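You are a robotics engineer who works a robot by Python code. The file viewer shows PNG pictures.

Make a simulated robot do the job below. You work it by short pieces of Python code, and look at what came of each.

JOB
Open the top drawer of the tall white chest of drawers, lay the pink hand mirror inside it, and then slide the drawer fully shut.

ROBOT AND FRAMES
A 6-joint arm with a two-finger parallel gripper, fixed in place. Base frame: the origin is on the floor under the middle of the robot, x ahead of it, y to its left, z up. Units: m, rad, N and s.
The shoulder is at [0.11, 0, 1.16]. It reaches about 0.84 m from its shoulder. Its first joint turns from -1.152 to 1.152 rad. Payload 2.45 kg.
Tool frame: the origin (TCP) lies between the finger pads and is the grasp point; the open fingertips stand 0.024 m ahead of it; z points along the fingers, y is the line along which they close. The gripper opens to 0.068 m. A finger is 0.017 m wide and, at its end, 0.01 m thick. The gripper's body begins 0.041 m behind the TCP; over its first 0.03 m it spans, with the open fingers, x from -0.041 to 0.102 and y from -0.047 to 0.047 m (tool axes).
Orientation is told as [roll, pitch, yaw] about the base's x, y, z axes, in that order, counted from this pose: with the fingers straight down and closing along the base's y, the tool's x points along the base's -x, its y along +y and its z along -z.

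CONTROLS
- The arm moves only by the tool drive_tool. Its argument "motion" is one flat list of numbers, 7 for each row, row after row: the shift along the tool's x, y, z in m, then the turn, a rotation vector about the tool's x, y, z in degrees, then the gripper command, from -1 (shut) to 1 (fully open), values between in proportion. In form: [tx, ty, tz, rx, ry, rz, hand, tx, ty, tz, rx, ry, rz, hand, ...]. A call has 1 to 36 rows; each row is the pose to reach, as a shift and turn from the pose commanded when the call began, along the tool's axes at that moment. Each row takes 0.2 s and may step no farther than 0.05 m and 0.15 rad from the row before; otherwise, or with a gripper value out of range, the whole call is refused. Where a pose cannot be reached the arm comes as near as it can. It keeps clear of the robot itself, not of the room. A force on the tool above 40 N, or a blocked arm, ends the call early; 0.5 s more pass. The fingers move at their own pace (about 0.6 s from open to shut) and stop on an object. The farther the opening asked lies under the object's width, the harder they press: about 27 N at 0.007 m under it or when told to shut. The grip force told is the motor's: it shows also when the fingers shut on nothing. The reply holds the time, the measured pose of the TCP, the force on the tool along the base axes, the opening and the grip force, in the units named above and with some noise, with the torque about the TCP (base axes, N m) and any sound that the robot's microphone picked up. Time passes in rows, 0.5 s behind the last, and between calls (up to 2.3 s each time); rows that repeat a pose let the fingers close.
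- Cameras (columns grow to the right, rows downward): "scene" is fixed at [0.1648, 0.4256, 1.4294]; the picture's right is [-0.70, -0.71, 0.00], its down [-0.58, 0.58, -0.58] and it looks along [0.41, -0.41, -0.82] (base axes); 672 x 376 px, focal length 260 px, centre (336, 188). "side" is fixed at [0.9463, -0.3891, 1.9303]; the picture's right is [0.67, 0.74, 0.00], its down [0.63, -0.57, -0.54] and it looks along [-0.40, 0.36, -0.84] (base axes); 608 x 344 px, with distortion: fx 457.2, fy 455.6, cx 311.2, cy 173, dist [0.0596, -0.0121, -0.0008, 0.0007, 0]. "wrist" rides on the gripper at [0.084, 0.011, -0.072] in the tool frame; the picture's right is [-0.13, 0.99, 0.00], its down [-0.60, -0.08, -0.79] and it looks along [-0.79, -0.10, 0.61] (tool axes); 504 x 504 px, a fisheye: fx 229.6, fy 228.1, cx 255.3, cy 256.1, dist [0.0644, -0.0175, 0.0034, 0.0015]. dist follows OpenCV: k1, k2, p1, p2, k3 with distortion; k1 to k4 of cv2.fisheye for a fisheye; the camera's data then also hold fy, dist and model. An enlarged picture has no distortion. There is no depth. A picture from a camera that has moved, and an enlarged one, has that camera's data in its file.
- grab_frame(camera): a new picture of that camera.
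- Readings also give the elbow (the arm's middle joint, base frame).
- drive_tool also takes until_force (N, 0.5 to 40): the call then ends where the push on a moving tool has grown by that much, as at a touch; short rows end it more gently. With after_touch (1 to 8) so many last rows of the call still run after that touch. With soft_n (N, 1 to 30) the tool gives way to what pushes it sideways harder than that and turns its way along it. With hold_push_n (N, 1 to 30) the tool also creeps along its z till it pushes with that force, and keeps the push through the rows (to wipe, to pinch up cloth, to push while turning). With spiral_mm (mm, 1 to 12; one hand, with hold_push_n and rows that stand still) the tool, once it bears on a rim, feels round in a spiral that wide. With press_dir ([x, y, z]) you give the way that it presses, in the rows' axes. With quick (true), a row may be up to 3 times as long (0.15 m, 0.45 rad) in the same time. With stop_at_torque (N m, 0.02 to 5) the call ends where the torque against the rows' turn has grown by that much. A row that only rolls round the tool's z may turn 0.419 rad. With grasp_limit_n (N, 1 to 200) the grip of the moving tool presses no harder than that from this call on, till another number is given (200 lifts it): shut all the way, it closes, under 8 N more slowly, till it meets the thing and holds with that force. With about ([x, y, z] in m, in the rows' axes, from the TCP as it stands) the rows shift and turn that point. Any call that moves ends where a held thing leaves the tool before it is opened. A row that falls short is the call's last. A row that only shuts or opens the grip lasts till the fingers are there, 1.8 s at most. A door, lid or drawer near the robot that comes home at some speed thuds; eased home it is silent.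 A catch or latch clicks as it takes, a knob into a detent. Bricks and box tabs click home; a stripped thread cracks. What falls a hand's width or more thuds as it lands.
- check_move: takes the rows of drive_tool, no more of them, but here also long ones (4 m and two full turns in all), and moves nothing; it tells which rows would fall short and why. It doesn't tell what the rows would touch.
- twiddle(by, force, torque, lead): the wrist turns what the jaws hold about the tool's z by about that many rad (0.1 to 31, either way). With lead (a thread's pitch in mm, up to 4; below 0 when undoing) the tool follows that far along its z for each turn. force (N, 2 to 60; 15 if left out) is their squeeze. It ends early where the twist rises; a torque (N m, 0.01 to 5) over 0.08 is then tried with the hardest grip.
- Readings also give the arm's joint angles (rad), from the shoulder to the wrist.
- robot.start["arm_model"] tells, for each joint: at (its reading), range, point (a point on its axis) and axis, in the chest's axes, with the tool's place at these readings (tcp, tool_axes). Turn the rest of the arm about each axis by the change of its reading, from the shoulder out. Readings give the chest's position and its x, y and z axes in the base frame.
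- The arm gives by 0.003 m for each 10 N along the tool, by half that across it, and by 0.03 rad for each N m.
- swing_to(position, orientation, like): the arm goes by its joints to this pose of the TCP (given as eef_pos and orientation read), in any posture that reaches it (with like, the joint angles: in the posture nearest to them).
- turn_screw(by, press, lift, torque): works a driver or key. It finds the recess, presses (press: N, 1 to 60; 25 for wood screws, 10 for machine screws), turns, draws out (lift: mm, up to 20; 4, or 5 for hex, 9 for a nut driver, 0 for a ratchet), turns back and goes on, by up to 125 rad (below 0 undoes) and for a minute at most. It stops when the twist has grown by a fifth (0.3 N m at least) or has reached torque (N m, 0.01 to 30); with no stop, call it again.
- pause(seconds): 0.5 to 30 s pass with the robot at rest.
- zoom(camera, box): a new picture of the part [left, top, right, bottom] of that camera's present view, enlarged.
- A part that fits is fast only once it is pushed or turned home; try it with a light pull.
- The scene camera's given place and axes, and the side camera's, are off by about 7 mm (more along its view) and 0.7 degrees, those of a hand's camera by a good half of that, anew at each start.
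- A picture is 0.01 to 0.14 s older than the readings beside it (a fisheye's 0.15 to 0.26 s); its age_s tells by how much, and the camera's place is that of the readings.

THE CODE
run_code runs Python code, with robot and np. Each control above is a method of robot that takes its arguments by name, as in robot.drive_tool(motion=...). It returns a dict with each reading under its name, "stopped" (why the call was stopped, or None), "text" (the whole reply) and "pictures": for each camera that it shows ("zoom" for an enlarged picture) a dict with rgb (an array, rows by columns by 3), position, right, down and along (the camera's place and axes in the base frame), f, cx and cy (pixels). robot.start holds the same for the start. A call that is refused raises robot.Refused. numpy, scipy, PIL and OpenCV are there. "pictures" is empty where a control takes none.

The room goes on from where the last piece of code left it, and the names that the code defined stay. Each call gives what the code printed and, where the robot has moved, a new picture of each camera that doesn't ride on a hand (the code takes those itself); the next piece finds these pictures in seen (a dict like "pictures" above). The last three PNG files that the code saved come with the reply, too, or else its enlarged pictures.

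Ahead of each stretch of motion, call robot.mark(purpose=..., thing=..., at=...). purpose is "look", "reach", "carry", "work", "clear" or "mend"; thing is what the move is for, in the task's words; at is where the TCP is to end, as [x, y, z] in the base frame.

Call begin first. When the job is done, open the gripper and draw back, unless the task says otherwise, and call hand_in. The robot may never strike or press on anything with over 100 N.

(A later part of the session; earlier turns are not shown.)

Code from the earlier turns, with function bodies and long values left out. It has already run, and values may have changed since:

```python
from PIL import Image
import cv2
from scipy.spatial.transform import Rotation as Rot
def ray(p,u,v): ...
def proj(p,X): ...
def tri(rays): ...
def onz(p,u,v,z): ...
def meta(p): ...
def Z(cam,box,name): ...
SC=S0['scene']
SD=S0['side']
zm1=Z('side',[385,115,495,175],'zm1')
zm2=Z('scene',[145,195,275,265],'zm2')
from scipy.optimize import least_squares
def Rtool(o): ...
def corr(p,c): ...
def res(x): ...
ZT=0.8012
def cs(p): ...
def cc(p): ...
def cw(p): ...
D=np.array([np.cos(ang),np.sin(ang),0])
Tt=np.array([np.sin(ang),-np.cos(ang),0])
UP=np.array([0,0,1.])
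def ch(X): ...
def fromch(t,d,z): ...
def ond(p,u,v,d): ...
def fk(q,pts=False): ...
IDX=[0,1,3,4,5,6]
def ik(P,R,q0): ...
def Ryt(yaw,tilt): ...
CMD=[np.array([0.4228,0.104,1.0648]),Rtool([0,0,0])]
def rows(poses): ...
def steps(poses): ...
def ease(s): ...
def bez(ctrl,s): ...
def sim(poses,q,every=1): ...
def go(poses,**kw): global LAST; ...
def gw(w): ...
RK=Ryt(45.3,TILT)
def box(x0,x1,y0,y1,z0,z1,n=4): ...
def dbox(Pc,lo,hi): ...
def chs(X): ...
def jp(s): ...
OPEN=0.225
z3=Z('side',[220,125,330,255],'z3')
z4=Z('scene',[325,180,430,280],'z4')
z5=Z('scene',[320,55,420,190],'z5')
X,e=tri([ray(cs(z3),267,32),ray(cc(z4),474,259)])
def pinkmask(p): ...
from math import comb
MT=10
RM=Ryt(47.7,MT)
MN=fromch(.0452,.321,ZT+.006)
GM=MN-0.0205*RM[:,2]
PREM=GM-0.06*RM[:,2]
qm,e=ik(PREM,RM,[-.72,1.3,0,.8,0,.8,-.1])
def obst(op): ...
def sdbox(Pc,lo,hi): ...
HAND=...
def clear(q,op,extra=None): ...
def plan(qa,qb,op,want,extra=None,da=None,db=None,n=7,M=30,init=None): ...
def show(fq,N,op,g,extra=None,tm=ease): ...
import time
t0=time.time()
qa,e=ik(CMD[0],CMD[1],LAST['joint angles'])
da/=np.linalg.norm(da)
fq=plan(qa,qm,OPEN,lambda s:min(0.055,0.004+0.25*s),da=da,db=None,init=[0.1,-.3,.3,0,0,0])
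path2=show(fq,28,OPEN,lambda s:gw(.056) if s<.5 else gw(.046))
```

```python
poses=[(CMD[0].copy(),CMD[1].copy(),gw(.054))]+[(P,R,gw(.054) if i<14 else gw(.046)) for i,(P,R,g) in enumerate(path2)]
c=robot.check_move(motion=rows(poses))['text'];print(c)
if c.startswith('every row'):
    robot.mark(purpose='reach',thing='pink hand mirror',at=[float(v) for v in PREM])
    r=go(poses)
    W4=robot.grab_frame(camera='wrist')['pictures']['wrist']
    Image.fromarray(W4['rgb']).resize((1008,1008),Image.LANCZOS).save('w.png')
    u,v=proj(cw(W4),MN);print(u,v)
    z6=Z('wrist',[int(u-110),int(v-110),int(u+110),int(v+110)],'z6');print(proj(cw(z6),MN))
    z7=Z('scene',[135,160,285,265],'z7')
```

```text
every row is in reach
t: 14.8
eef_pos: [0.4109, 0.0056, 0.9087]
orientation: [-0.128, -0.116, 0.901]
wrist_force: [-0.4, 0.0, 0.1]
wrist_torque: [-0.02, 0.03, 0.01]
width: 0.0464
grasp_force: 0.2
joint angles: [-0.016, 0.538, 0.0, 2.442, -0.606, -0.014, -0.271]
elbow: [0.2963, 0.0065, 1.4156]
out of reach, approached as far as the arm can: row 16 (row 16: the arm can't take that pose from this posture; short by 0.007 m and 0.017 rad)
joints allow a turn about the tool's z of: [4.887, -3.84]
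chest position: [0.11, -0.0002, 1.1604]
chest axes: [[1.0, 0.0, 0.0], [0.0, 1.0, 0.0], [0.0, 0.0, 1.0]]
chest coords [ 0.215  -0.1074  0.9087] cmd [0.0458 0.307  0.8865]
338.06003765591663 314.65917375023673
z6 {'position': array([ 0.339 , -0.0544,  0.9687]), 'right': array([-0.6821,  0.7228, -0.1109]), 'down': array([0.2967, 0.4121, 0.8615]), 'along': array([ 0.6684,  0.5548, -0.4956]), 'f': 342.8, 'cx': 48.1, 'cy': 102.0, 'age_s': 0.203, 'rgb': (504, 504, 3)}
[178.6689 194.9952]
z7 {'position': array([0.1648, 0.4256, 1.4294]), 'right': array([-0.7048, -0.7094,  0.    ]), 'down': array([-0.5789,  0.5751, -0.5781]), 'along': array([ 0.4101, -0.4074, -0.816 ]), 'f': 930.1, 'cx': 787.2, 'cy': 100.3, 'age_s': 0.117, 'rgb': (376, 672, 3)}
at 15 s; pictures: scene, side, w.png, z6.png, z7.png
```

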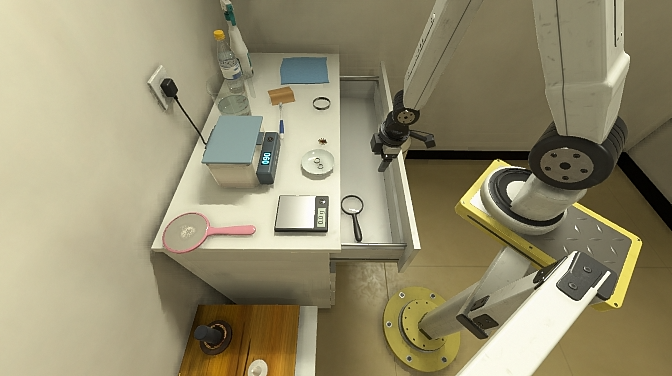

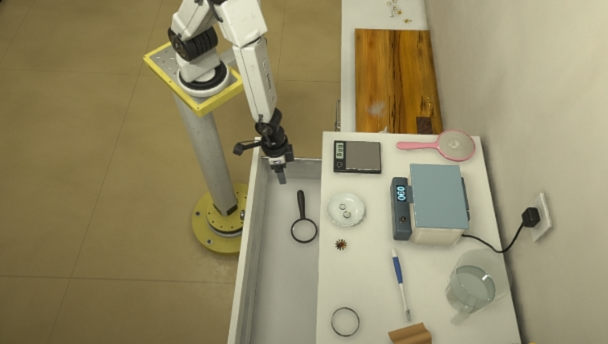

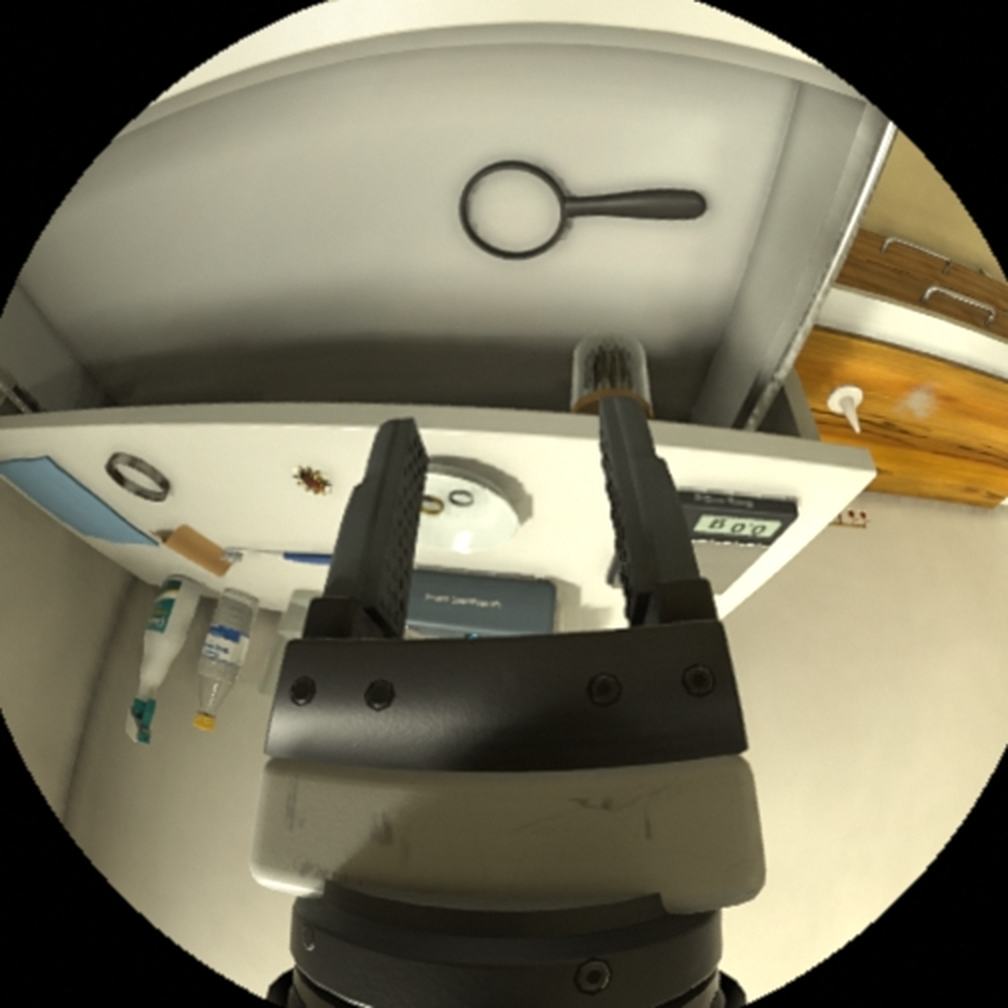

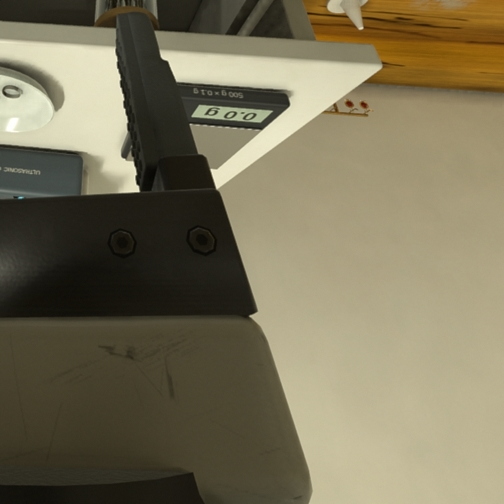

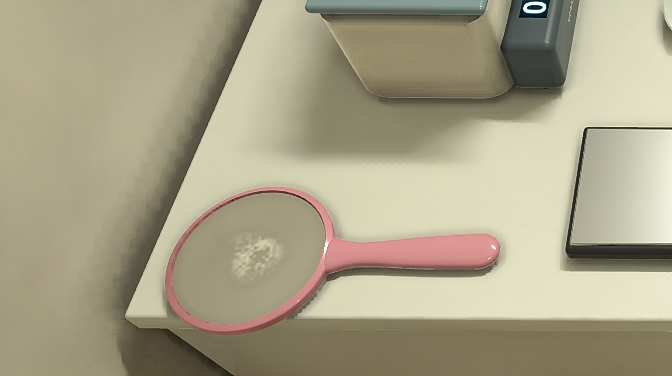

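```python
def go(poses,**kw):
    global LAST
    r=robot.drive_tool(motion=rows(poses),**kw); LAST=r
    if r['stopped'] or 'out of reach' in r['text'] or 'soft_n' in kw or 'hold_push_n' in kw: CMD[:]=[np.array(r['eef_pos']),Rtool(r['orientation'])]
    else: CMD[:]=[poses[-1][0].copy(),poses[-1][1].copy()]
    print(r['text']); print('chest coords',ch(r['eef_pos']),'cmd',ch(CMD[0])); return r
CMD[:]=[np.array(LAST['eef_pos']),Rtool(LAST['orientation'])]
qa=np.array(LAST['joint angles'])
ps=show(lambda s:qa+(qm-qa)*s,16,OPEN,lambda s:gw(.046))
print(robot.check_move(motion=rows(ps))['text'])
z8=Z('wrist',[215,65,375,225],'z8')
X,e=tri([ray(cs(z3),381.5,279),ray(cc(z4),240.5,92)]);print(proj(cw(z8),X))
```

```text
1 [ 0.217 -0.102  0.908] [-8. -7. 52.] [-0.02  0.55  2.43 -0.6  -0.01 -0.27] 0.094 9
2 [ 0.223 -0.089  0.906] [-8. -6. 51.] [-0.05  0.57  2.38 -0.58  0.02 -0.26] 0.105 3
3 [ 0.232 -0.067  0.904] [-9. -6. 51.] [-0.08  0.6   2.31 -0.55  0.06 -0.26] 0.085 3
4 [ 0.24  -0.038  0.901] [-10.  -6.  51.] [-0.13  0.64  2.21 -0.51  0.11 -0.25] 0.06 3
5 [ 0.246 -0.002  0.898] [-10.  -6.  50.] [-0.18  0.7   2.1  -0.46  0.17 -0.24] 0.042 3
6 [0.246 0.038 0.894] [-11.  -6.  49.] [-0.24  0.75  1.98 -0.41  0.23 -0.23] 0.036 3
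7 [0.24  0.081 0.891] [-11.  -6.  49.] [-0.3   0.82  1.85 -0.35  0.3  -0.21] 0.033 3
8 [0.226 0.125 0.889] [-10.  -7.  48.] [-0.37  0.88  1.71 -0.29  0.37 -0.2 ] 0.017 2
9 [0.206 0.166 0.887] [-9. -8. 48.] [-0.43  0.94  1.58 -0.23  0.45 -0.19] -0.009 2
10 [0.18  0.204 0.886] [-8. -8. 47.] [-0.5   1.01  1.45 -0.17  0.52 -0.18] -0.047 2
11 [0.15  0.237 0.885] [-6. -9. 47.] [-0.56  1.06  1.32 -0.12  0.58 -0.16] -0.02 2
12 [0.119 0.263 0.885] [-4. -9. 47.] [-0.61  1.12  1.21 -0.07  0.64 -0.15] 0.012 2
13 [0.091 0.283 0.885] [ -3. -10.  47.] [-0.66  1.16  1.12 -0.03  0.69 -0.14] 0.041 2
14 [0.067 0.297 0.886] [ -1. -10.  47.] [-0.69  1.19  1.05  0.    0.73 -0.14] 0.058 0
15 [0.051 0.304 0.886] [ -0. -10.  48.] [-0.71  1.21  1.    0.02  0.75 -0.13] 0.059 0
16 [0.046 0.307 0.886] [ -0. -10.  48.] [-0.72  1.22  0.98  0.03  0.76 -0.13] 0.059 0
(np.float64(0.04656152794733405), 0.03223750948009221)
every row is in reach
z8 {'position': array([ 0.339 , -0.0544,  0.9687]), 'right': array([-0.6821,  0.7228, -0.1109]), 'down': array([0.2967, 0.4121, 0.8615]), 'along': array([ 0.6684,  0.5548, -0.4956]), 'f': 489.1, 'cx': 128.1, 'cy': 571.5, 'age_s': 0.203, 'rgb': (504, 504, 3)}
[129.8396 205.3451]
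at 15 s; pictures: scene, side, z8.png
```

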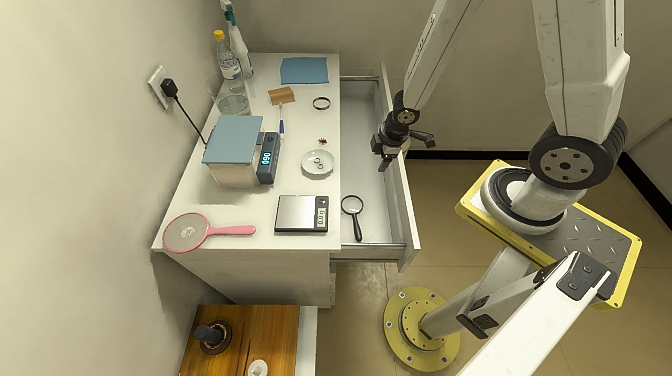

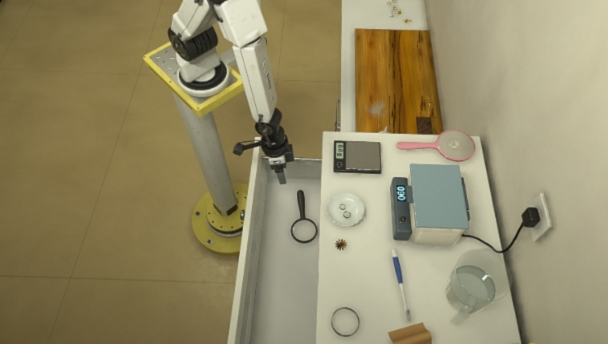

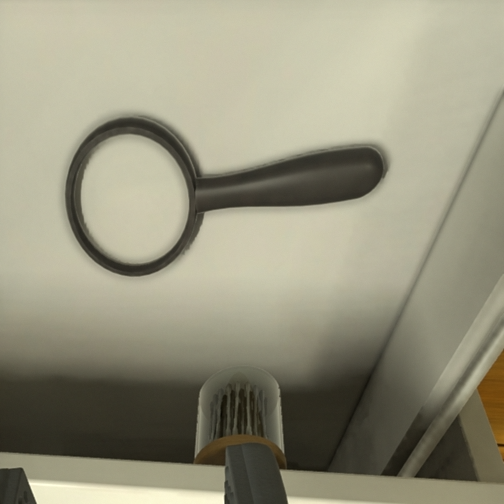

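```python
fq0=plan(qa,qm,OPEN,lambda s:0.055,init=[-0.1,-.1,.1,0,0,0],n=5)
def fq(s):
    q=fq0(s).copy(); q[5]+=0.10*(1-np.exp(-s/0.03))*(1-s)**2; return q
tm=lambda u:0.75*ease(u)+0.25*(1-(1-u)**2)
ps=show(fq,16,OPEN,lambda s:gw(.046),tm=tm)
print(robot.check_move(motion=rows(ps))['text'])
```

```text
1 [ 0.204 -0.103  0.908] [-6. -3. 51.] [-0.08  0.54  2.42 -0.56  0.08 -0.26] 0.089 9
2 [ 0.192 -0.085  0.907] [-6. -2. 51.] [-0.16  0.55  2.39 -0.5   0.12 -0.24] 0.095 9
3 [ 0.178 -0.059  0.908] [-6. -2. 51.] [-0.25  0.57  2.34 -0.43  0.16 -0.22] 0.084 3
4 [ 0.161 -0.028  0.908] [-6. -2. 51.] [-0.34  0.59  2.28 -0.36  0.2  -0.19] 0.068 3
5 [0.143 0.005 0.908] [-6. -3. 50.] [-0.43  0.62  2.21 -0.29  0.24 -0.18] 0.063 1
6 [0.124 0.041 0.908] [-5. -3. 50.] [-0.5   0.66  2.11 -0.22  0.3  -0.16] 0.057 1
7 [0.105 0.078 0.907] [-5. -4. 50.] [-0.57  0.71  2.   -0.16  0.35 -0.15] 0.057 1
8 [0.088 0.116 0.906] [-4. -4. 49.] [-0.62  0.76  1.87 -0.11  0.42 -0.14] 0.056 1
9 [0.075 0.154 0.904] [-3. -5. 49.] [-0.66  0.83  1.73 -0.07  0.48 -0.13] 0.056 1
10 [0.064 0.19  0.901] [-2. -6. 48.] [-0.68  0.91  1.59 -0.04  0.54 -0.13] 0.055 1
11 [0.057 0.224 0.898] [-1. -7. 48.] [-0.7   0.98  1.44 -0.02  0.6  -0.13] 0.066 1
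12 [0.052 0.252 0.894] [-1. -8. 48.] [-0.71  1.06  1.3   0.    0.65 -0.13] 0.067 0
13 [0.049 0.276 0.891] [-1. -9. 48.] [-0.71  1.12  1.17  0.01  0.7  -0.13] 0.064 0
14 [0.047 0.293 0.889] [-0. -9. 48.] [-0.72  1.17  1.07  0.02  0.73 -0.13] 0.061 0
15 [0.046 0.303 0.887] [ -0. -10.  48.] [-0.72  1.21  1.01  0.03  0.75 -0.13] 0.06 0
16 [0.046 0.307 0.886] [ -0. -10.  48.] [-0.72  1.22  0.98  0.03  0.76 -0.13] 0.059 0
(np.float64(0.04169370359457213), 0.07258360382296784)
every row is in reach
at 15 s; pictures: scene, side
```

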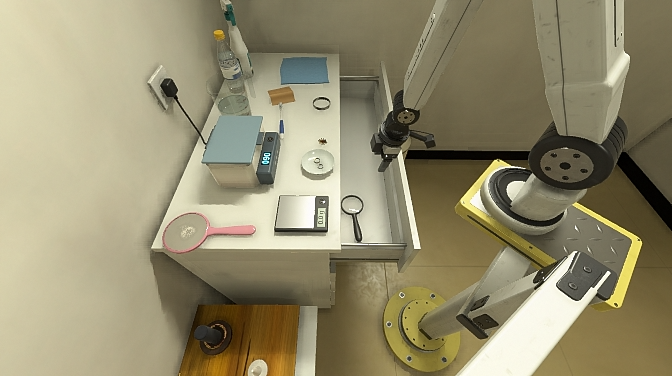

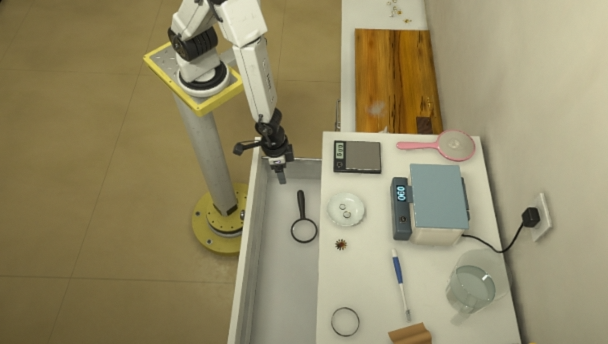

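```python
robot.mark(purpose='reach',thing='pink hand mirror',at=[float(v) for v in PREM])
r=go(ps); print(PREM,np.radians([-MT,47.7]))
W4=robot.grab_frame(camera='wrist')['pictures']['wrist']
Image.fromarray(W4['rgb']).resize((1008,1008),Image.LANCZOS).save('w.png')
u,v=proj(cw(W4),MN);print(u,v)
z6=Z('wrist',[int(u-110),int(v-110),int(u+110),int(v+110)],'z6');print(proj(cw(z6),MN))
z7=Z('scene',[135,160,285,265],'z7')
```

```text
t: 18.5
eef_pos: [0.5827, 0.4189, 0.8875]
orientation: [-0.002, -0.173, 0.834]
wrist_force: [-0.1, -0.2, 0.5]
wrist_torque: [-0.01, -0.01, 0.02]
width: 0.0464
grasp_force: 0.1
joint angles: [-0.721, 1.22, 0.0, 0.984, 0.024, 0.764, -0.127]
elbow: [0.3387, 0.2043, 1.24]
joints allow a turn about the tool's z of: [3.142, -2.793]
chest position: [0.11, -0.0002, 1.1604]
chest axes: [[1.0, 0.0, 0.0], [0.0, 1.0, 0.0], [0.0, 0.0, 1.0]]
chest coords [0.0464 0.3072 0.8875] cmd [0.0458 0.307  0.8865]
[0.5821 0.4192 0.8865] [-0.1745  0.8325]
253.0541861702469 162.6563784388229
z6 {'position': array([0.5086, 0.3563, 0.944 ]), 'right': array([-0.6477,  0.7616,  0.0203]), 'down': array([0.365 , 0.2868, 0.8857]), 'along': array([ 0.6687,  0.5812, -0.4638]), 'f': 367.7, 'cx': 258.2, 'cy': 474.3, 'age_s': 0.228, 'rgb': (504, 504, 3)}
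[254.4304 316.4231]
z7 {'position': array([0.1648, 0.4256, 1.4294]), 'right': array([-0.7048, -0.7094,  0.    ]), 'down': array([-0.5789,  0.5751, -0.5781]), 'along': array([ 0.4101, -0.4074, -0.816 ]), 'f': 930.1, 'cx': 787.2, 'cy': 100.3, 'age_s': 0.109, 'rgb': (376, 672, 3)}
at 19 s; pictures: scene, side, w.png, z6.png, z7.png
```

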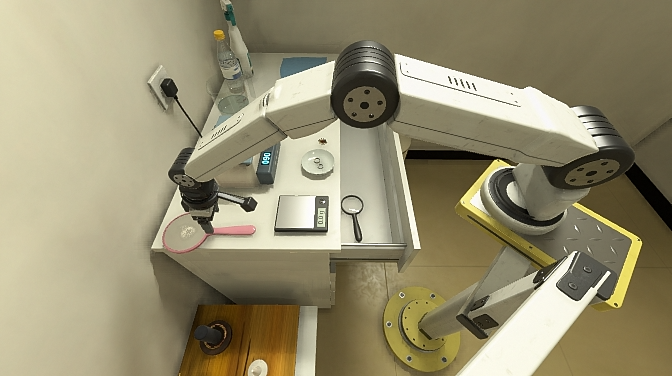

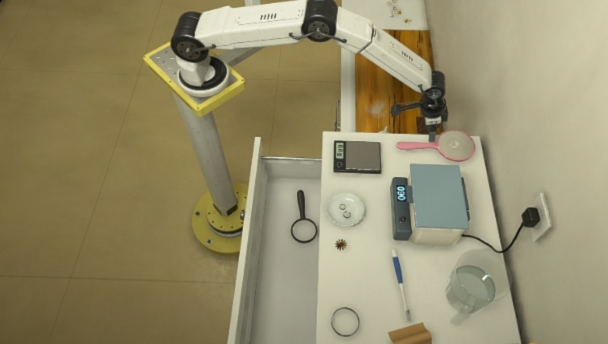

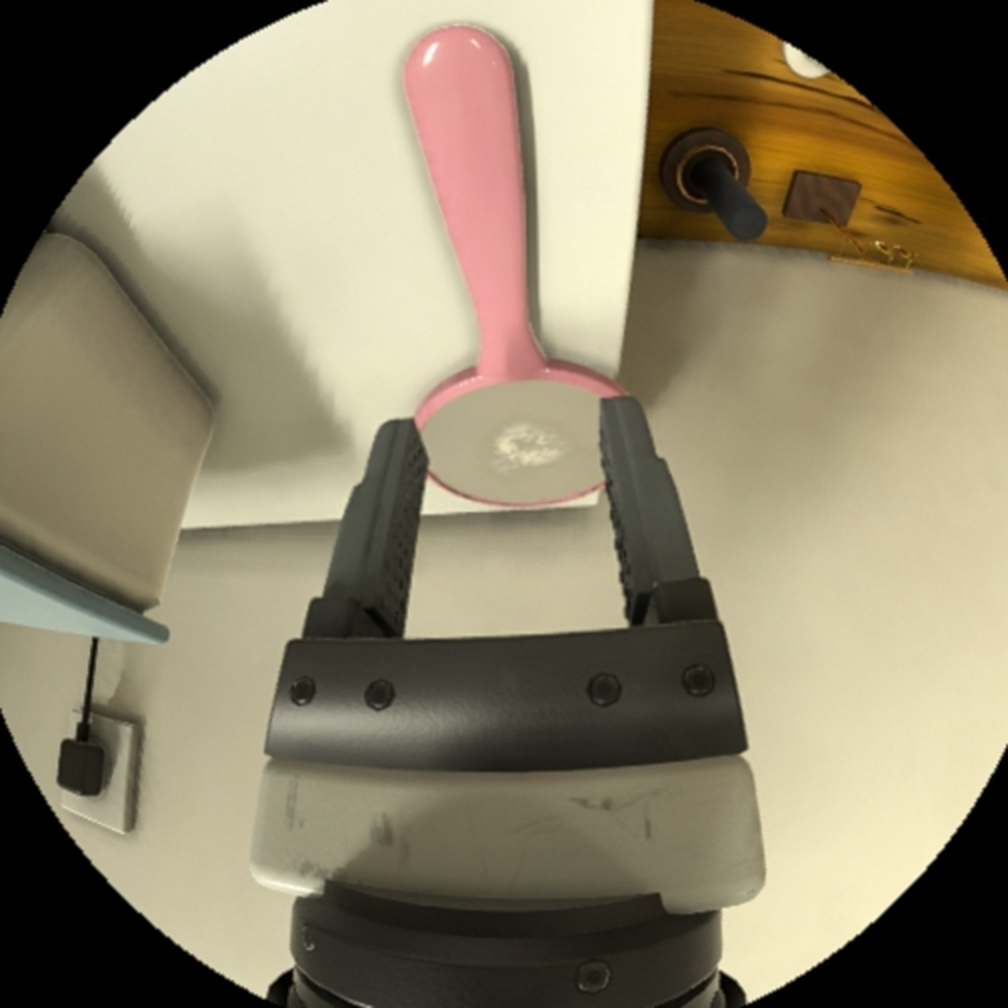

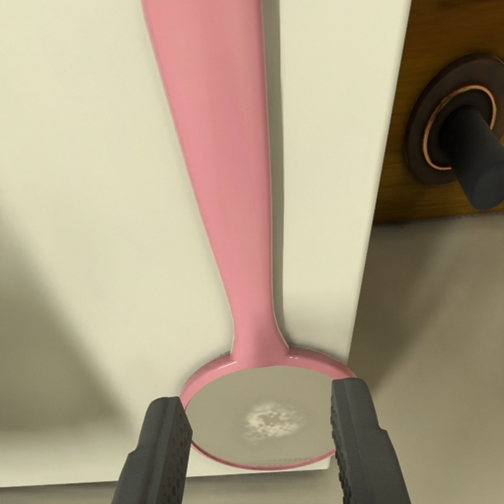

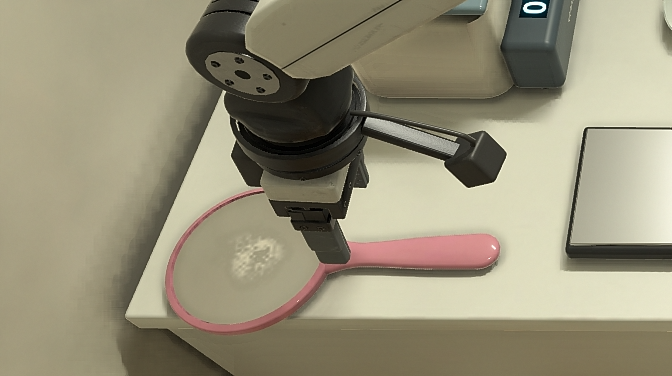

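```python
for z in [.798,.8012,.804]:
    print(z,[ch(onz(cw(z6),u,v,z)).round(4) for u,v in [(410,0),(378,200),(351,355),(329,469),(10,487)]])
print('handle end',ch(onz(cw(W4),455/2,25/2,ZT+.007)),'neck',ch(onz(cw(z6),232,318,ZT+.007)),ch(onz(cw(z6),273,316,ZT+.007)),'far rim',ch(onz(cw(z6),268,470,ZT+.01)),'glass near',ch(onz(cw(z6),262,365,ZT+.01)))
print('glass near side',ch(onz(cs(zm1),297,174,ZT+.01)),ch(onz(cc(zm2),319,190,ZT+.01)))
X,e=tri([ray(cw(z6),262,365),ray(cs(zm1),297,174),ray(cc(zm2),319,188)]);print(ch(X),e)
P=np.array(LAST['eef_pos']);R=Rtool(LAST['orientation'])
print([proj(cc(z7),P+R@[a,.0232+.011,.024]) for a in (-.0085,.0085)])
z9=Z('scene',[190,215,235,245],'z9');print([proj(cc(z9),P+R@[a,.0232+b,.024]) for a in (-.0085,.0085) for b in (0,.011)])
```

```text
0.798 [array([-0.0002,  0.2424,  0.798 ]), array([-0.0011,  0.2856,  0.798 ]), array([-0.0015,  0.3569,  0.798 ]), array([-0.0004,  0.4804,  0.798 ]), array([0.2718, 0.4799, 0.798 ])]
0.8012 [array([0.0006, 0.2418, 0.8012]), array([-0.0003,  0.284 ,  0.8012]), array([-0.0007,  0.3537,  0.8012]), array([0.0004, 0.4743, 0.8012]), array([0.2665, 0.4739, 0.8012])]
0.804 [array([0.0014, 0.2412, 0.804 ]), array([0.0005, 0.2825, 0.804 ]), array([0.0001, 0.3509, 0.804 ]), array([0.0011, 0.4691, 0.804 ]), array([0.2619, 0.4686, 0.804 ])]
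handle end [0.0477 0.2221 0.8082] neck [0.0547 0.32   0.8082] [0.0373 0.3208 0.8082] far rim [0.0478 0.4517 0.8112] glass near [0.044  0.3456 0.8112]
glass near side [0.0457 0.3481 0.8112] [0.0451 0.3486 0.8112]
[0.0451 0.3482 0.8104] [0.0016, 0.0002, 0.0015]
[array([323.3328, 261.8188]), array([350.8417, 262.8555])]
z9 {'position': array([0.1648, 0.4256, 1.4294]), 'right': array([-0.7048, -0.7094,  0.    ]), 'down': array([-0.5789,  0.5751, -0.5781]), 'along': array([ 0.4101, -0.4074, -0.816 ]), 'f': 3255.4, 'cx': 1883.9, 'cy': -338.4, 'age_s': 0.109, 'rgb': (376, 672, 3)}
[array([274.5313, 173.797 ]), array([260.3398, 226.9245]), array([369.7631, 177.6388]), array([356.6225, 230.5529])]
at 19 s; pictures: z9.png
```

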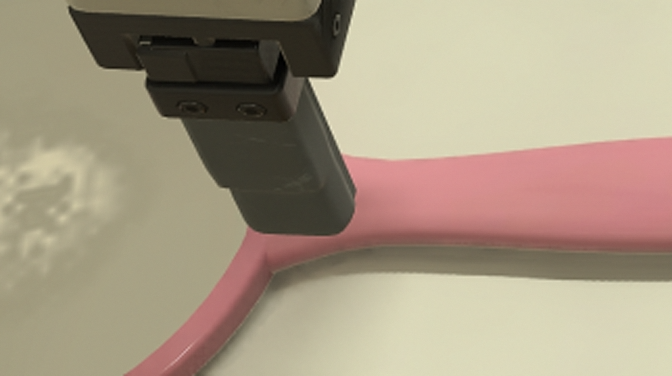

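```python
GM2=GM+np.array([0,0,-0.0016])+0.0005*Tt
robot.mark(purpose='reach',thing='pink hand mirror',at=[float(v) for v in GM2])
P0=CMD[0].copy()
poses=[(P0+(GM2-P0)*ease(i/7),RM,gw(.046) if i<3 else gw(.038)) for i in range(1,8)]+[(GM2,RM,-1)]*2
r=go(poses)
W5=robot.grab_frame(camera='wrist')['pictures']['wrist']
Image.fromarray(W5['rgb']).resize((1008,1008),Image.LANCZOS).save('w.png')
z7=Z('scene',[150,195,270,262],'z7')
```

```text
t: 21.4
eef_pos: [0.5893, 0.4265, 0.8271]
orientation: [-0.002, -0.173, 0.833]
wrist_force: [-0.4, -0.6, 0.1]
mean force: [0.07, -0.45, -0.26]
wrist_torque: [-0.02, -0.01, -0.03]
width: 0.0189
grasp_force: 27.6
joint angles: [-0.721, 1.415, 0.0, 0.789, 0.024, 0.764, -0.127]
elbow: [0.3457, 0.2104, 1.1784]
joints allow a turn about the tool's z of: [3.142, -2.793]
chest position: [0.11, -0.0002, 1.1604]
chest axes: [[1.0, 0.0, 0.0], [0.0, 1.0, 0.0], [0.0, 0.0, 1.0]]
chest coords [0.0457 0.3173 0.8271] cmd [0.0458 0.3174 0.8258]
z7 {'position': array([0.1648, 0.4256, 1.4294]), 'right': array([-0.7048, -0.7094,  0.    ]), 'down': array([-0.5789,  0.5751, -0.5781]), 'along': array([ 0.4101, -0.4074, -0.816 ]), 'f': 1454.6, 'cx': 1041.6, 'cy': -38.8, 'age_s': 0.128, 'rgb': (376, 672, 3)}
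at 21 s; pictures: scene, side, w.png, z7.png
```

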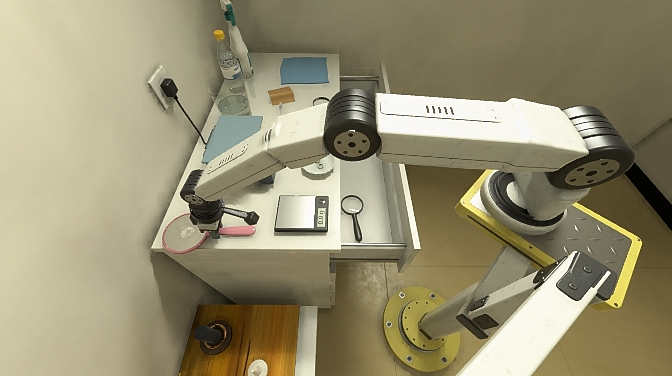

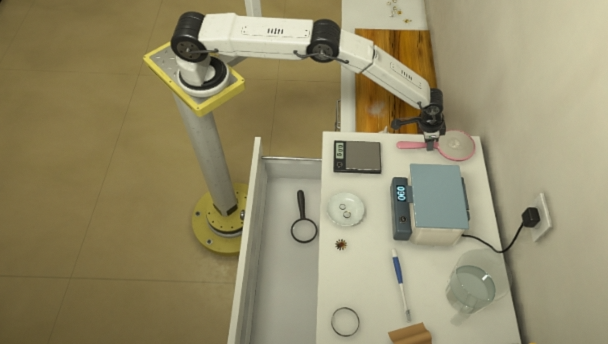

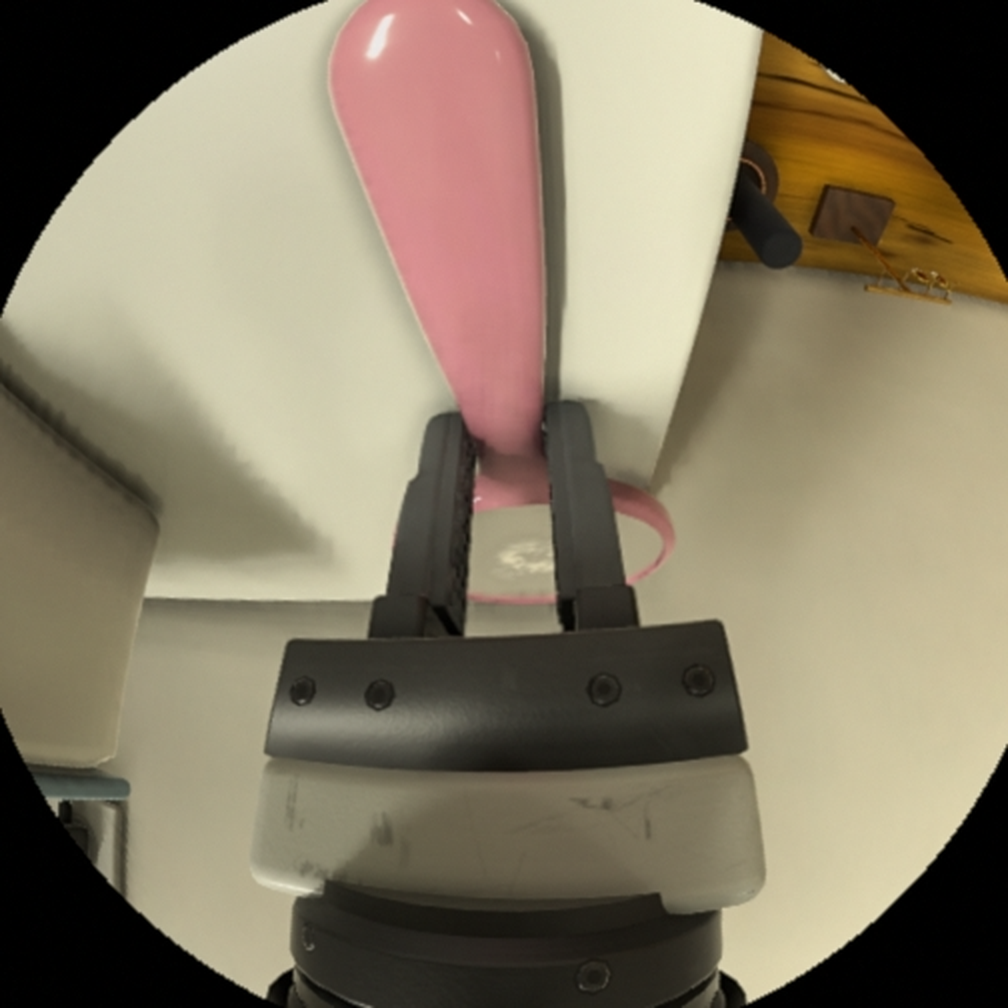

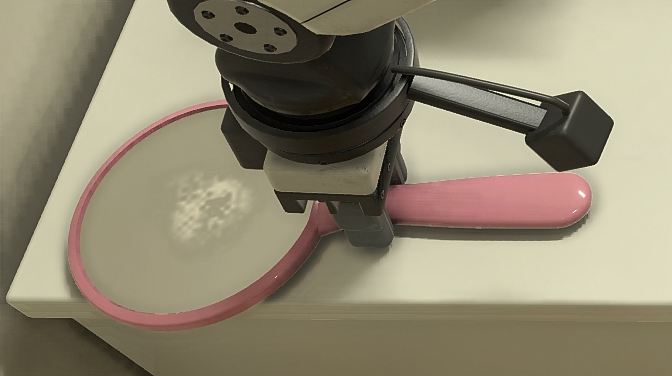

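```python
z10=Z('wrist',[200,185,315,275],'z10')
z11=Z('side',[412,125,456,160],'z11')
z12=Z('scene',[200,222,240,250],'z12')
```

```text
z10 {'position': array([0.5165, 0.3621, 0.8828]), 'right': array([-0.6484,  0.7611,  0.0217]), 'down': array([0.3656, 0.2864, 0.8856]), 'along': array([ 0.6677,  0.5821, -0.4639]), 'f': 962.2, 'cx': 241.7, 'cy': 368.1, 'age_s': 0.214, 'rgb': (504, 504, 3)}
z11 {'position': array([ 0.9463, -0.3891,  1.9303]), 'right': array([0.6717, 0.7408, 0.    ]), 'down': array([ 0.6257, -0.5673, -0.5354]), 'along': array([-0.3967,  0.3597, -0.8446]), 'f': 4502.5, 'cx': -898.6, 'cy': 472.5, 'age_s': 0.103, 'rgb': (346, 608, 3)}
z12 {'position': array([0.1648, 0.4256, 1.4294]), 'right': array([-0.7048, -0.7094,  0.    ]), 'down': array([-0.5789,  0.5751, -0.5781]), 'along': array([ 0.4101, -0.4074, -0.816 ]), 'f': 3488.0, 'cx': 1893.7, 'cy': -456.6, 'age_s': 0.128, 'rgb': (376, 672, 3)}
at 21 s; pictures: z10.png, z11.png, z12.png
```

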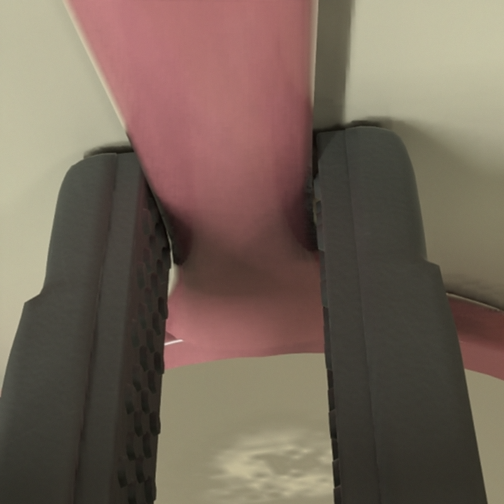

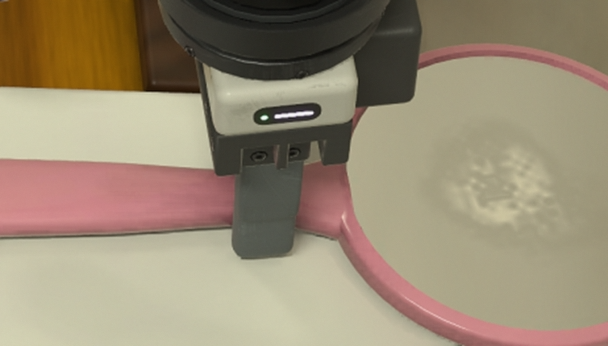

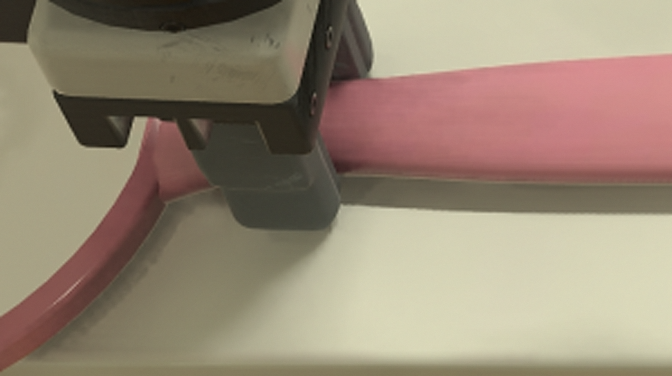

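```python
PG=np.array(LAST['eef_pos']);RG=Rtool(LAST['orientation'])
P0=CMD[0].copy(); L1=P0+0.035*UP-0.008*D
robot.mark(purpose='carry',thing='pink hand mirror',at=[float(v) for v in L1])
poses=[(bez([P0,P0+0.02*UP,L1],ease(i/6)),RM,-1) for i in range(1,7)]
r=go(poses)
W6=robot.grab_frame(camera='wrist')['pictures']['wrist']
Image.fromarray(W6['rgb']).resize((1008,1008),Image.LANCZOS).save('w.png')
z10b=Z('wrist',[200,185,315,275],'z10')
z7=Z('scene',[140,195,270,267],'z7')
```

```text
t: 22.9
eef_pos: [0.5832, 0.4203, 0.8601]
orientation: [-0.002, -0.171, 0.833]
wrist_force: [0.1, -0.1, -1.7]
wrist_torque: [-0.06, 0.05, -0.01]
width: 0.0189
grasp_force: 27.2
joint angles: [-0.721, 1.292, 0.0, 0.93, 0.024, 0.75, -0.129]
elbow: [0.3453, 0.2048, 1.2218]
joints allow a turn about the tool's z of: [3.142, -2.793]
chest position: [0.11, -0.0002, 1.1604]
chest axes: [[1.0, 0.0, 0.0], [0.0, 1.0, 0.0], [0.0, 0.0, 1.0]]
chest coords [0.0458 0.3086 0.8601] cmd [0.0458 0.3094 0.8608]
z10 {'position': array([0.5096, 0.3561, 0.9171]), 'right': array([-0.649 ,  0.7606,  0.0201]), 'down': array([0.3656, 0.2886, 0.8849]), 'along': array([ 0.6671,  0.5816, -0.4654]), 'f': 962.2, 'cx': 241.7, 'cy': 368.1, 'age_s': 0.206, 'rgb': (504, 504, 3)}
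z7 {'position': array([0.1648, 0.4256, 1.4294]), 'right': array([-0.7048, -0.7094,  0.    ]), 'down': array([-0.5789,  0.5751, -0.5781]), 'along': array([ 0.4101, -0.4074, -0.816 ]), 'f': 1342.7, 'cx': 1013.2, 'cy': -34.3, 'age_s': 0.121, 'rgb': (376, 672, 3)}
at 23 s; pictures: scene, side, w.png, z10.png, z7.png
```

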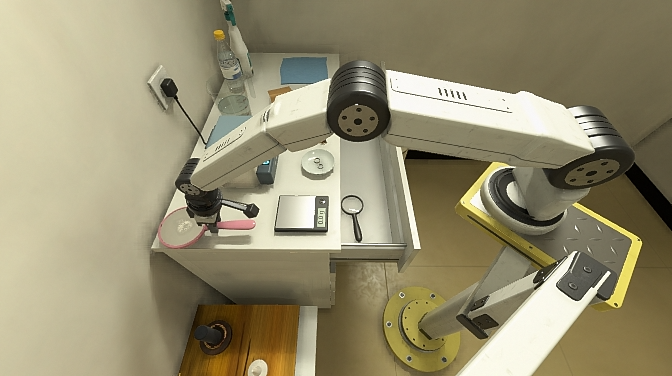

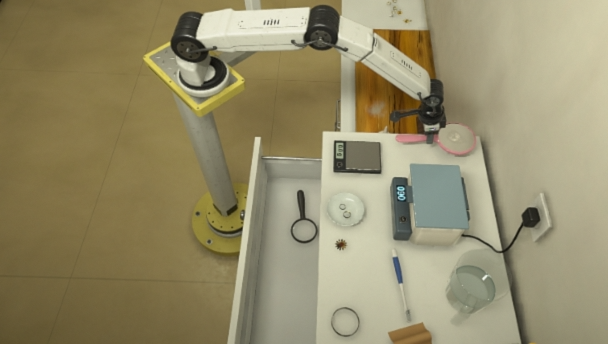

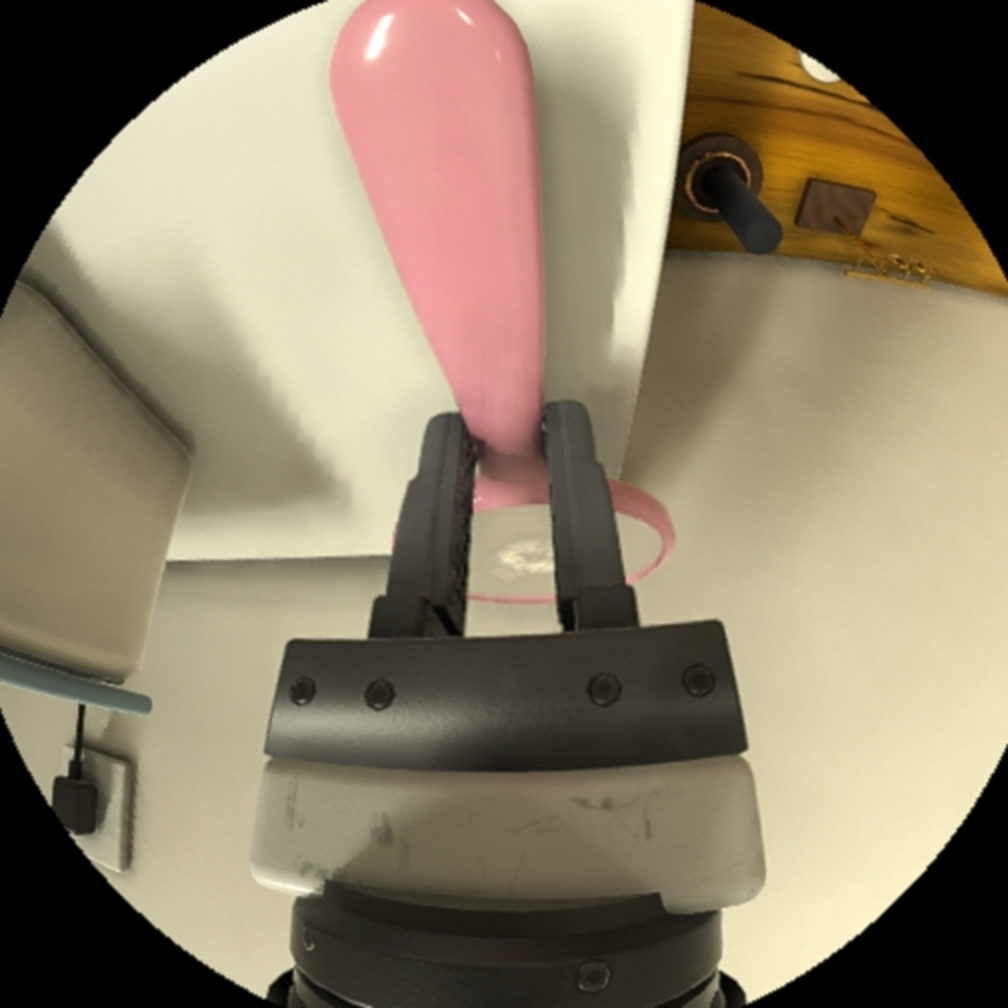

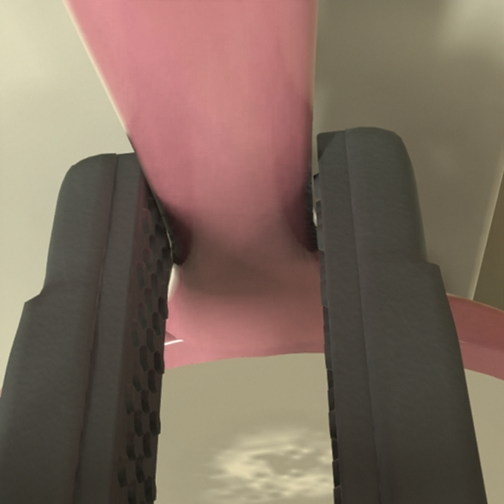

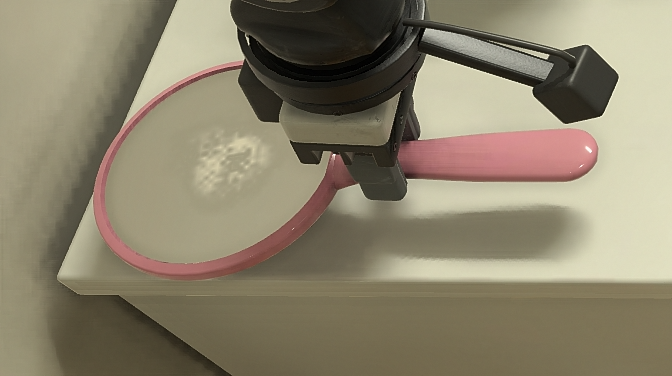

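```python
mp=[fromch(.0418+.059*np.cos(a),.401+.059*np.sin(a),z) for a in np.linspace(0,2*np.pi,20) for z in (.80,.811)]+[fromch(.047+b,d,.80) for b in(-.015,.015) for d in np.linspace(.221,.4,8)]
MIR=(np.array(mp)-PG)@RG
ZF=0.600; HG=PG[2]-0.8005
RP=Ryt(-44.7,MT); PL=fromch(.45,-.09,ZF+HG)
c0=ch(CMD[0])
ctrl=[c0,[.046,.28,.93],[.03,.10,.92],[.10,-.03,.93],[.34,-.09,.95],[.45,-.09,.97],[.45,-.09,.90],[.45,-.09,.80],[.45,-.09,ZF+HG+.018]]
SS=np.linspace(0,1,400); CC=np.array([bez(ctrl,s) for s in SS]); AL=np.r_[0,np.cumsum(np.linalg.norm(np.diff(CC,axis=0),axis=1))]; print(AL[-1])
def trap(u,a=.2,b=.3):
    g=np.linspace(0,1,1001); v=np.minimum(1,np.minimum(g/a,(1-g)/b)); c=np.cumsum(v); return np.interp(u,g,c/c[-1])
N=32; ps=[]; q=np.array(LAST['joint angles'])
for i in range(1,N+1):
    s=trap(i/N); c=bez(ctrl,np.interp(s*AL[-1],AL,SS))
    yaw=47.7-92.4*ease(np.clip((s-.10)/.66,0,1))
    P=fromch(*c);R=Ryt(yaw,MT);ps.append((P,R,-1))
    q,e=ik(P,R,q); cl=clear(q,OPEN,MIR)[2]
    print(i,c.round(3),round(yaw),q[IDX].round(2),cl.min().round(3),cl.argmin())
print(steps(ps));print(robot.check_move(motion=rows(ps))['text'])
```

```text
0.8735783412979959
1 [0.046 0.308 0.863] 48 [-0.72  1.28  0.94  0.03  0.75 -0.13] 0.034 0
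2 [0.046 0.303 0.871] 48 [-0.72  1.25  0.99  0.03  0.73 -0.13] 0.039 1
3 [0.046 0.293 0.88 ] 48 [-0.72  1.19  1.08  0.03  0.7  -0.13] 0.038 1
4 [0.046 0.276 0.89 ] 48 [-0.72  1.11  1.2   0.03  0.66 -0.14] 0.041 1
5 [0.047 0.252 0.899] 48 [-0.71  1.03  1.34  0.04  0.6  -0.15] 0.05 1
6 [0.051 0.222 0.907] 48 [-0.7   0.94  1.5   0.04  0.53 -0.17] 0.058 1
7 [0.06  0.187 0.913] 46 [-0.68  0.85  1.66  0.05  0.46 -0.16] 0.062 2
8 [0.072 0.153 0.918] 42 [-0.65  0.77  1.8   0.04  0.39 -0.12] 0.045 2
9 [0.088 0.121 0.922] 37 [-0.6   0.71  1.92  0.02  0.34 -0.05] 0.021 2
10 [0.108 0.091 0.926] 30 [-0.55  0.66  2.02 -0.01  0.29  0.03] -0.005 2
11 [0.131 0.063 0.929] 23 [-0.48  0.61  2.1  -0.06  0.26  0.14] -0.015 2
12 [0.157 0.037 0.931] 15 [-0.4   0.58  2.15 -0.11  0.24  0.26] 0.002 2
13 [0.185 0.014 0.933] 6 [-0.32  0.56  2.18 -0.16  0.23  0.37] 0.032 2
14 [ 0.215 -0.006  0.935] -3 [-0.23  0.55  2.19 -0.21  0.23  0.47] 0.062 2
15 [ 0.246 -0.025  0.935] -11 [-0.14  0.56  2.18 -0.23  0.25  0.56] 0.083 3
16 [ 0.279 -0.041  0.935] -20 [-0.05  0.58  2.14 -0.25  0.27  0.63] 0.083 3
17 [ 0.312 -0.055  0.932] -27 [ 0.03  0.61  2.08 -0.25  0.3   0.68] 0.085 3
18 [ 0.346 -0.067  0.926] -34 [ 0.1   0.66  2.01 -0.25  0.33  0.72] 0.086 3
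19 [ 0.379 -0.077  0.916] -39 [ 0.17  0.73  1.92 -0.25  0.36  0.74] 0.087 0
20 [ 0.409 -0.084  0.896] -43 [ 0.21  0.82  1.82 -0.25  0.37  0.75] 0.071 0
21 [ 0.431 -0.088  0.867] -45 [ 0.24  0.92  1.72 -0.25  0.36  0.76] 0.048 0
22 [ 0.442 -0.089  0.833] -45 [ 0.26  1.03  1.64 -0.27  0.34  0.77] 0.031 0
23 [ 0.447 -0.09   0.798] -45 [ 0.26  1.13  1.56 -0.29  0.31  0.78] 0.031 0
24 [ 0.449 -0.09   0.765] -45 [ 0.27  1.22  1.5  -0.31  0.28  0.81] 0.031 0
25 [ 0.45  -0.09   0.737] -45 [ 0.27  1.31  1.43 -0.33  0.27  0.82] 0.031 0
26 [ 0.45  -0.09   0.712] -45 [ 0.27  1.38  1.37 -0.34  0.26  0.84] 0.031 0
27 [ 0.45  -0.09   0.692] -45 [ 0.27  1.44  1.31 -0.35  0.25  0.84] 0.031 0
28 [ 0.45  -0.09   0.675] -45 [ 0.27  1.5   1.26 -0.35  0.25  0.84] 0.031 0
29 [ 0.45  -0.09   0.661] -45 [ 0.27  1.54  1.21 -0.35  0.25  0.84] 0.031 0
30 [ 0.45  -0.09   0.652] -45 [ 0.27  1.57  1.18 -0.34  0.26  0.84] 0.031 0
31 [ 0.45  -0.09   0.646] -45 [ 0.27  1.59  1.16 -0.34  0.26  0.83] 0.031 0
32 [ 0.45  -0.09   0.645] -45 [ 0.27  1.59  1.15 -0.34  0.26  0.83] 0.031 0
(np.float64(0.03639072579914569), 0.15251338378634718)
every row is in reach
at 23 s; pictures: scene, side
```

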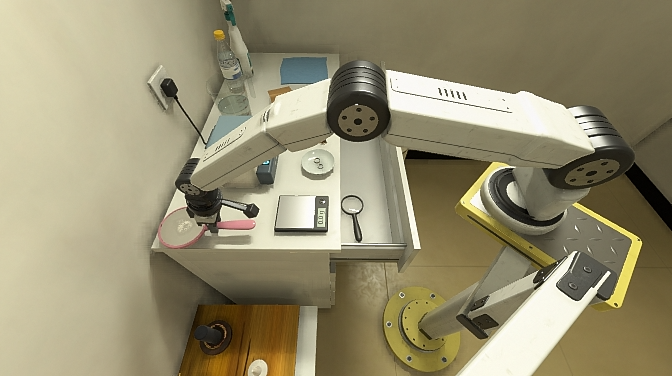

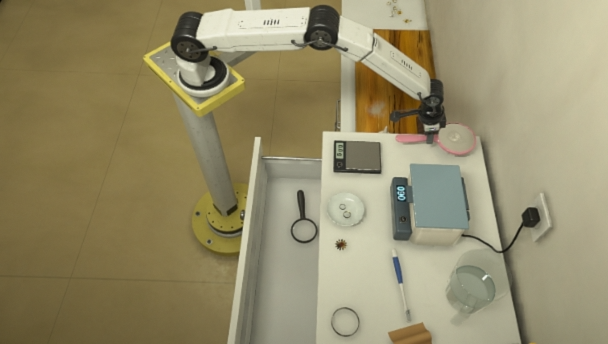

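```python
ctrl=[c0,[.046,.29,.96],[.03,.10,1.0],[.10,-.03,1.0],[.34,-.09,1.0],[.45,-.09,.99],[.45,-.09,.90],[.45,-.09,.80],[.45,-.09,ZF+HG+.018]]
CC=np.array([bez(ctrl,s) for s in SS]); AL=np.r_[0,np.cumsum(np.linalg.norm(np.diff(CC,axis=0),axis=1))]; print(AL[-1])
N=34; ps=[]; q=np.array(LAST['joint angles'])
for i in range(1,N+1):
    s=trap(i/N); c=bez(ctrl,np.interp(s*AL[-1],AL,SS))
    yaw=47.7-92.4*ease(np.clip((s-.09)/.68,0,1))
    P=fromch(*c);R=Ryt(yaw,MT);ps.append((P,R,-1))
    q,e=ik(P,R,q); cl=clear(q,OPEN,MIR)[2]
    print(i,c.round(3),round(yaw),q[IDX].round(2),cl.min().round(3),cl.argmin())
print(steps(ps));print(robot.check_move(motion=rows(ps))['text'])
```

```text
0.9249031449857149
1 [0.046 0.309 0.863] 48 [-0.72  1.28  0.94  0.03  0.75 -0.13] 0.034 0
2 [0.046 0.306 0.871] 48 [-0.72  1.26  0.97  0.03  0.75 -0.13] 0.041 8
3 [0.046 0.301 0.883] 48 [-0.72  1.21  1.03  0.03  0.74 -0.13] 0.045 1
4 [0.045 0.29  0.898] 48 [-0.72  1.14  1.12  0.03  0.71 -0.13] 0.052 1
5 [0.046 0.272 0.915] 48 [-0.72  1.05  1.24  0.03  0.68 -0.14] 0.065 1
6 [0.048 0.247 0.931] 48 [-0.71  0.95  1.39  0.04  0.63 -0.15] 0.077 2
7 [0.053 0.217 0.946] 46 [-0.7   0.84  1.55  0.03  0.58 -0.14] 0.07 2
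8 [0.062 0.184 0.958] 43 [-0.67  0.74  1.7   0.03  0.53 -0.1 ] 0.059 2
9 [0.074 0.151 0.968] 39 [-0.64  0.65  1.83  0.01  0.49 -0.04] 0.045 2
10 [0.091 0.12  0.975] 33 [-0.6   0.57  1.94 -0.01  0.45  0.03] 0.034 2
11 [0.111 0.09  0.981] 27 [-0.55  0.51  2.04 -0.03  0.42  0.1 ] 0.037 2
12 [0.134 0.062 0.985] 20 [-0.48  0.46  2.11 -0.06  0.4   0.19] 0.041 2
13 [0.159 0.037 0.987] 12 [-0.4   0.42  2.16 -0.09  0.39  0.26] 0.043 2
14 [0.187 0.014 0.987] 4 [-0.31  0.4   2.19 -0.11  0.38  0.34] 0.055 2
15 [ 0.217 -0.007  0.986] -4 [-0.22  0.4   2.2  -0.14  0.37  0.41] 0.076 2
16 [ 0.248 -0.025  0.983] -12 [-0.13  0.42  2.19 -0.16  0.38  0.47] 0.098 2
17 [ 0.28  -0.041  0.978] -19 [-0.05  0.45  2.15 -0.17  0.38  0.53] 0.121 2
18 [ 0.313 -0.055  0.97 ] -26 [ 0.03  0.5   2.1  -0.19  0.39  0.59] 0.122 3
19 [ 0.345 -0.067  0.959] -32 [ 0.1   0.57  2.02 -0.2   0.4   0.64] 0.115 3
20 [ 0.376 -0.076  0.943] -37 [ 0.16  0.65  1.94 -0.21  0.4   0.68] 0.114 0
21 [ 0.404 -0.083  0.92 ] -41 [ 0.21  0.75  1.85 -0.22  0.4   0.71] 0.093 0
22 [ 0.425 -0.087  0.891] -44 [ 0.24  0.85  1.76 -0.23  0.39  0.74] 0.067 0
23 [ 0.438 -0.089  0.857] -45 [ 0.25  0.96  1.68 -0.25  0.36  0.76] 0.041 0
24 [ 0.445 -0.09   0.822] -45 [ 0.26  1.06  1.61 -0.27  0.33  0.77] 0.031 0
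25 [ 0.448 -0.09   0.788] -45 [ 0.27  1.16  1.54 -0.29  0.3   0.79] 0.031 0
26 [ 0.449 -0.09   0.758] -45 [ 0.27  1.24  1.48 -0.32  0.28  0.81] 0.031 0
27 [ 0.45  -0.09   0.731] -45 [ 0.27  1.32  1.42 -0.33  0.26  0.83] 0.031 0
28 [ 0.45  -0.09   0.708] -45 [ 0.27  1.39  1.36 -0.34  0.26  0.84] 0.031 0
29 [ 0.45  -0.09   0.689] -45 [ 0.27  1.45  1.3  -0.35  0.25  0.84] 0.031 0
30 [ 0.45  -0.09   0.673] -45 [ 0.27  1.5   1.25 -0.35  0.25  0.84] 0.031 0
31 [ 0.45 -0.09  0.66] -45 [ 0.27  1.54  1.21 -0.34  0.25  0.84] 0.031 0
32 [ 0.45  -0.09   0.652] -45 [ 0.27  1.57  1.18 -0.34  0.26  0.84] 0.031 0
33 [ 0.45  -0.09   0.646] -45 [ 0.27  1.59  1.16 -0.34  0.26  0.83] 0.031 0
34 [ 0.45  -0.09   0.645] -45 [ 0.27  1.59  1.15 -0.34  0.26  0.83] 0.031 0
(np.float64(0.03625935521955085), 0.13930801965534415)
every row is in reach
at 23 s; pictures: scene, side
```

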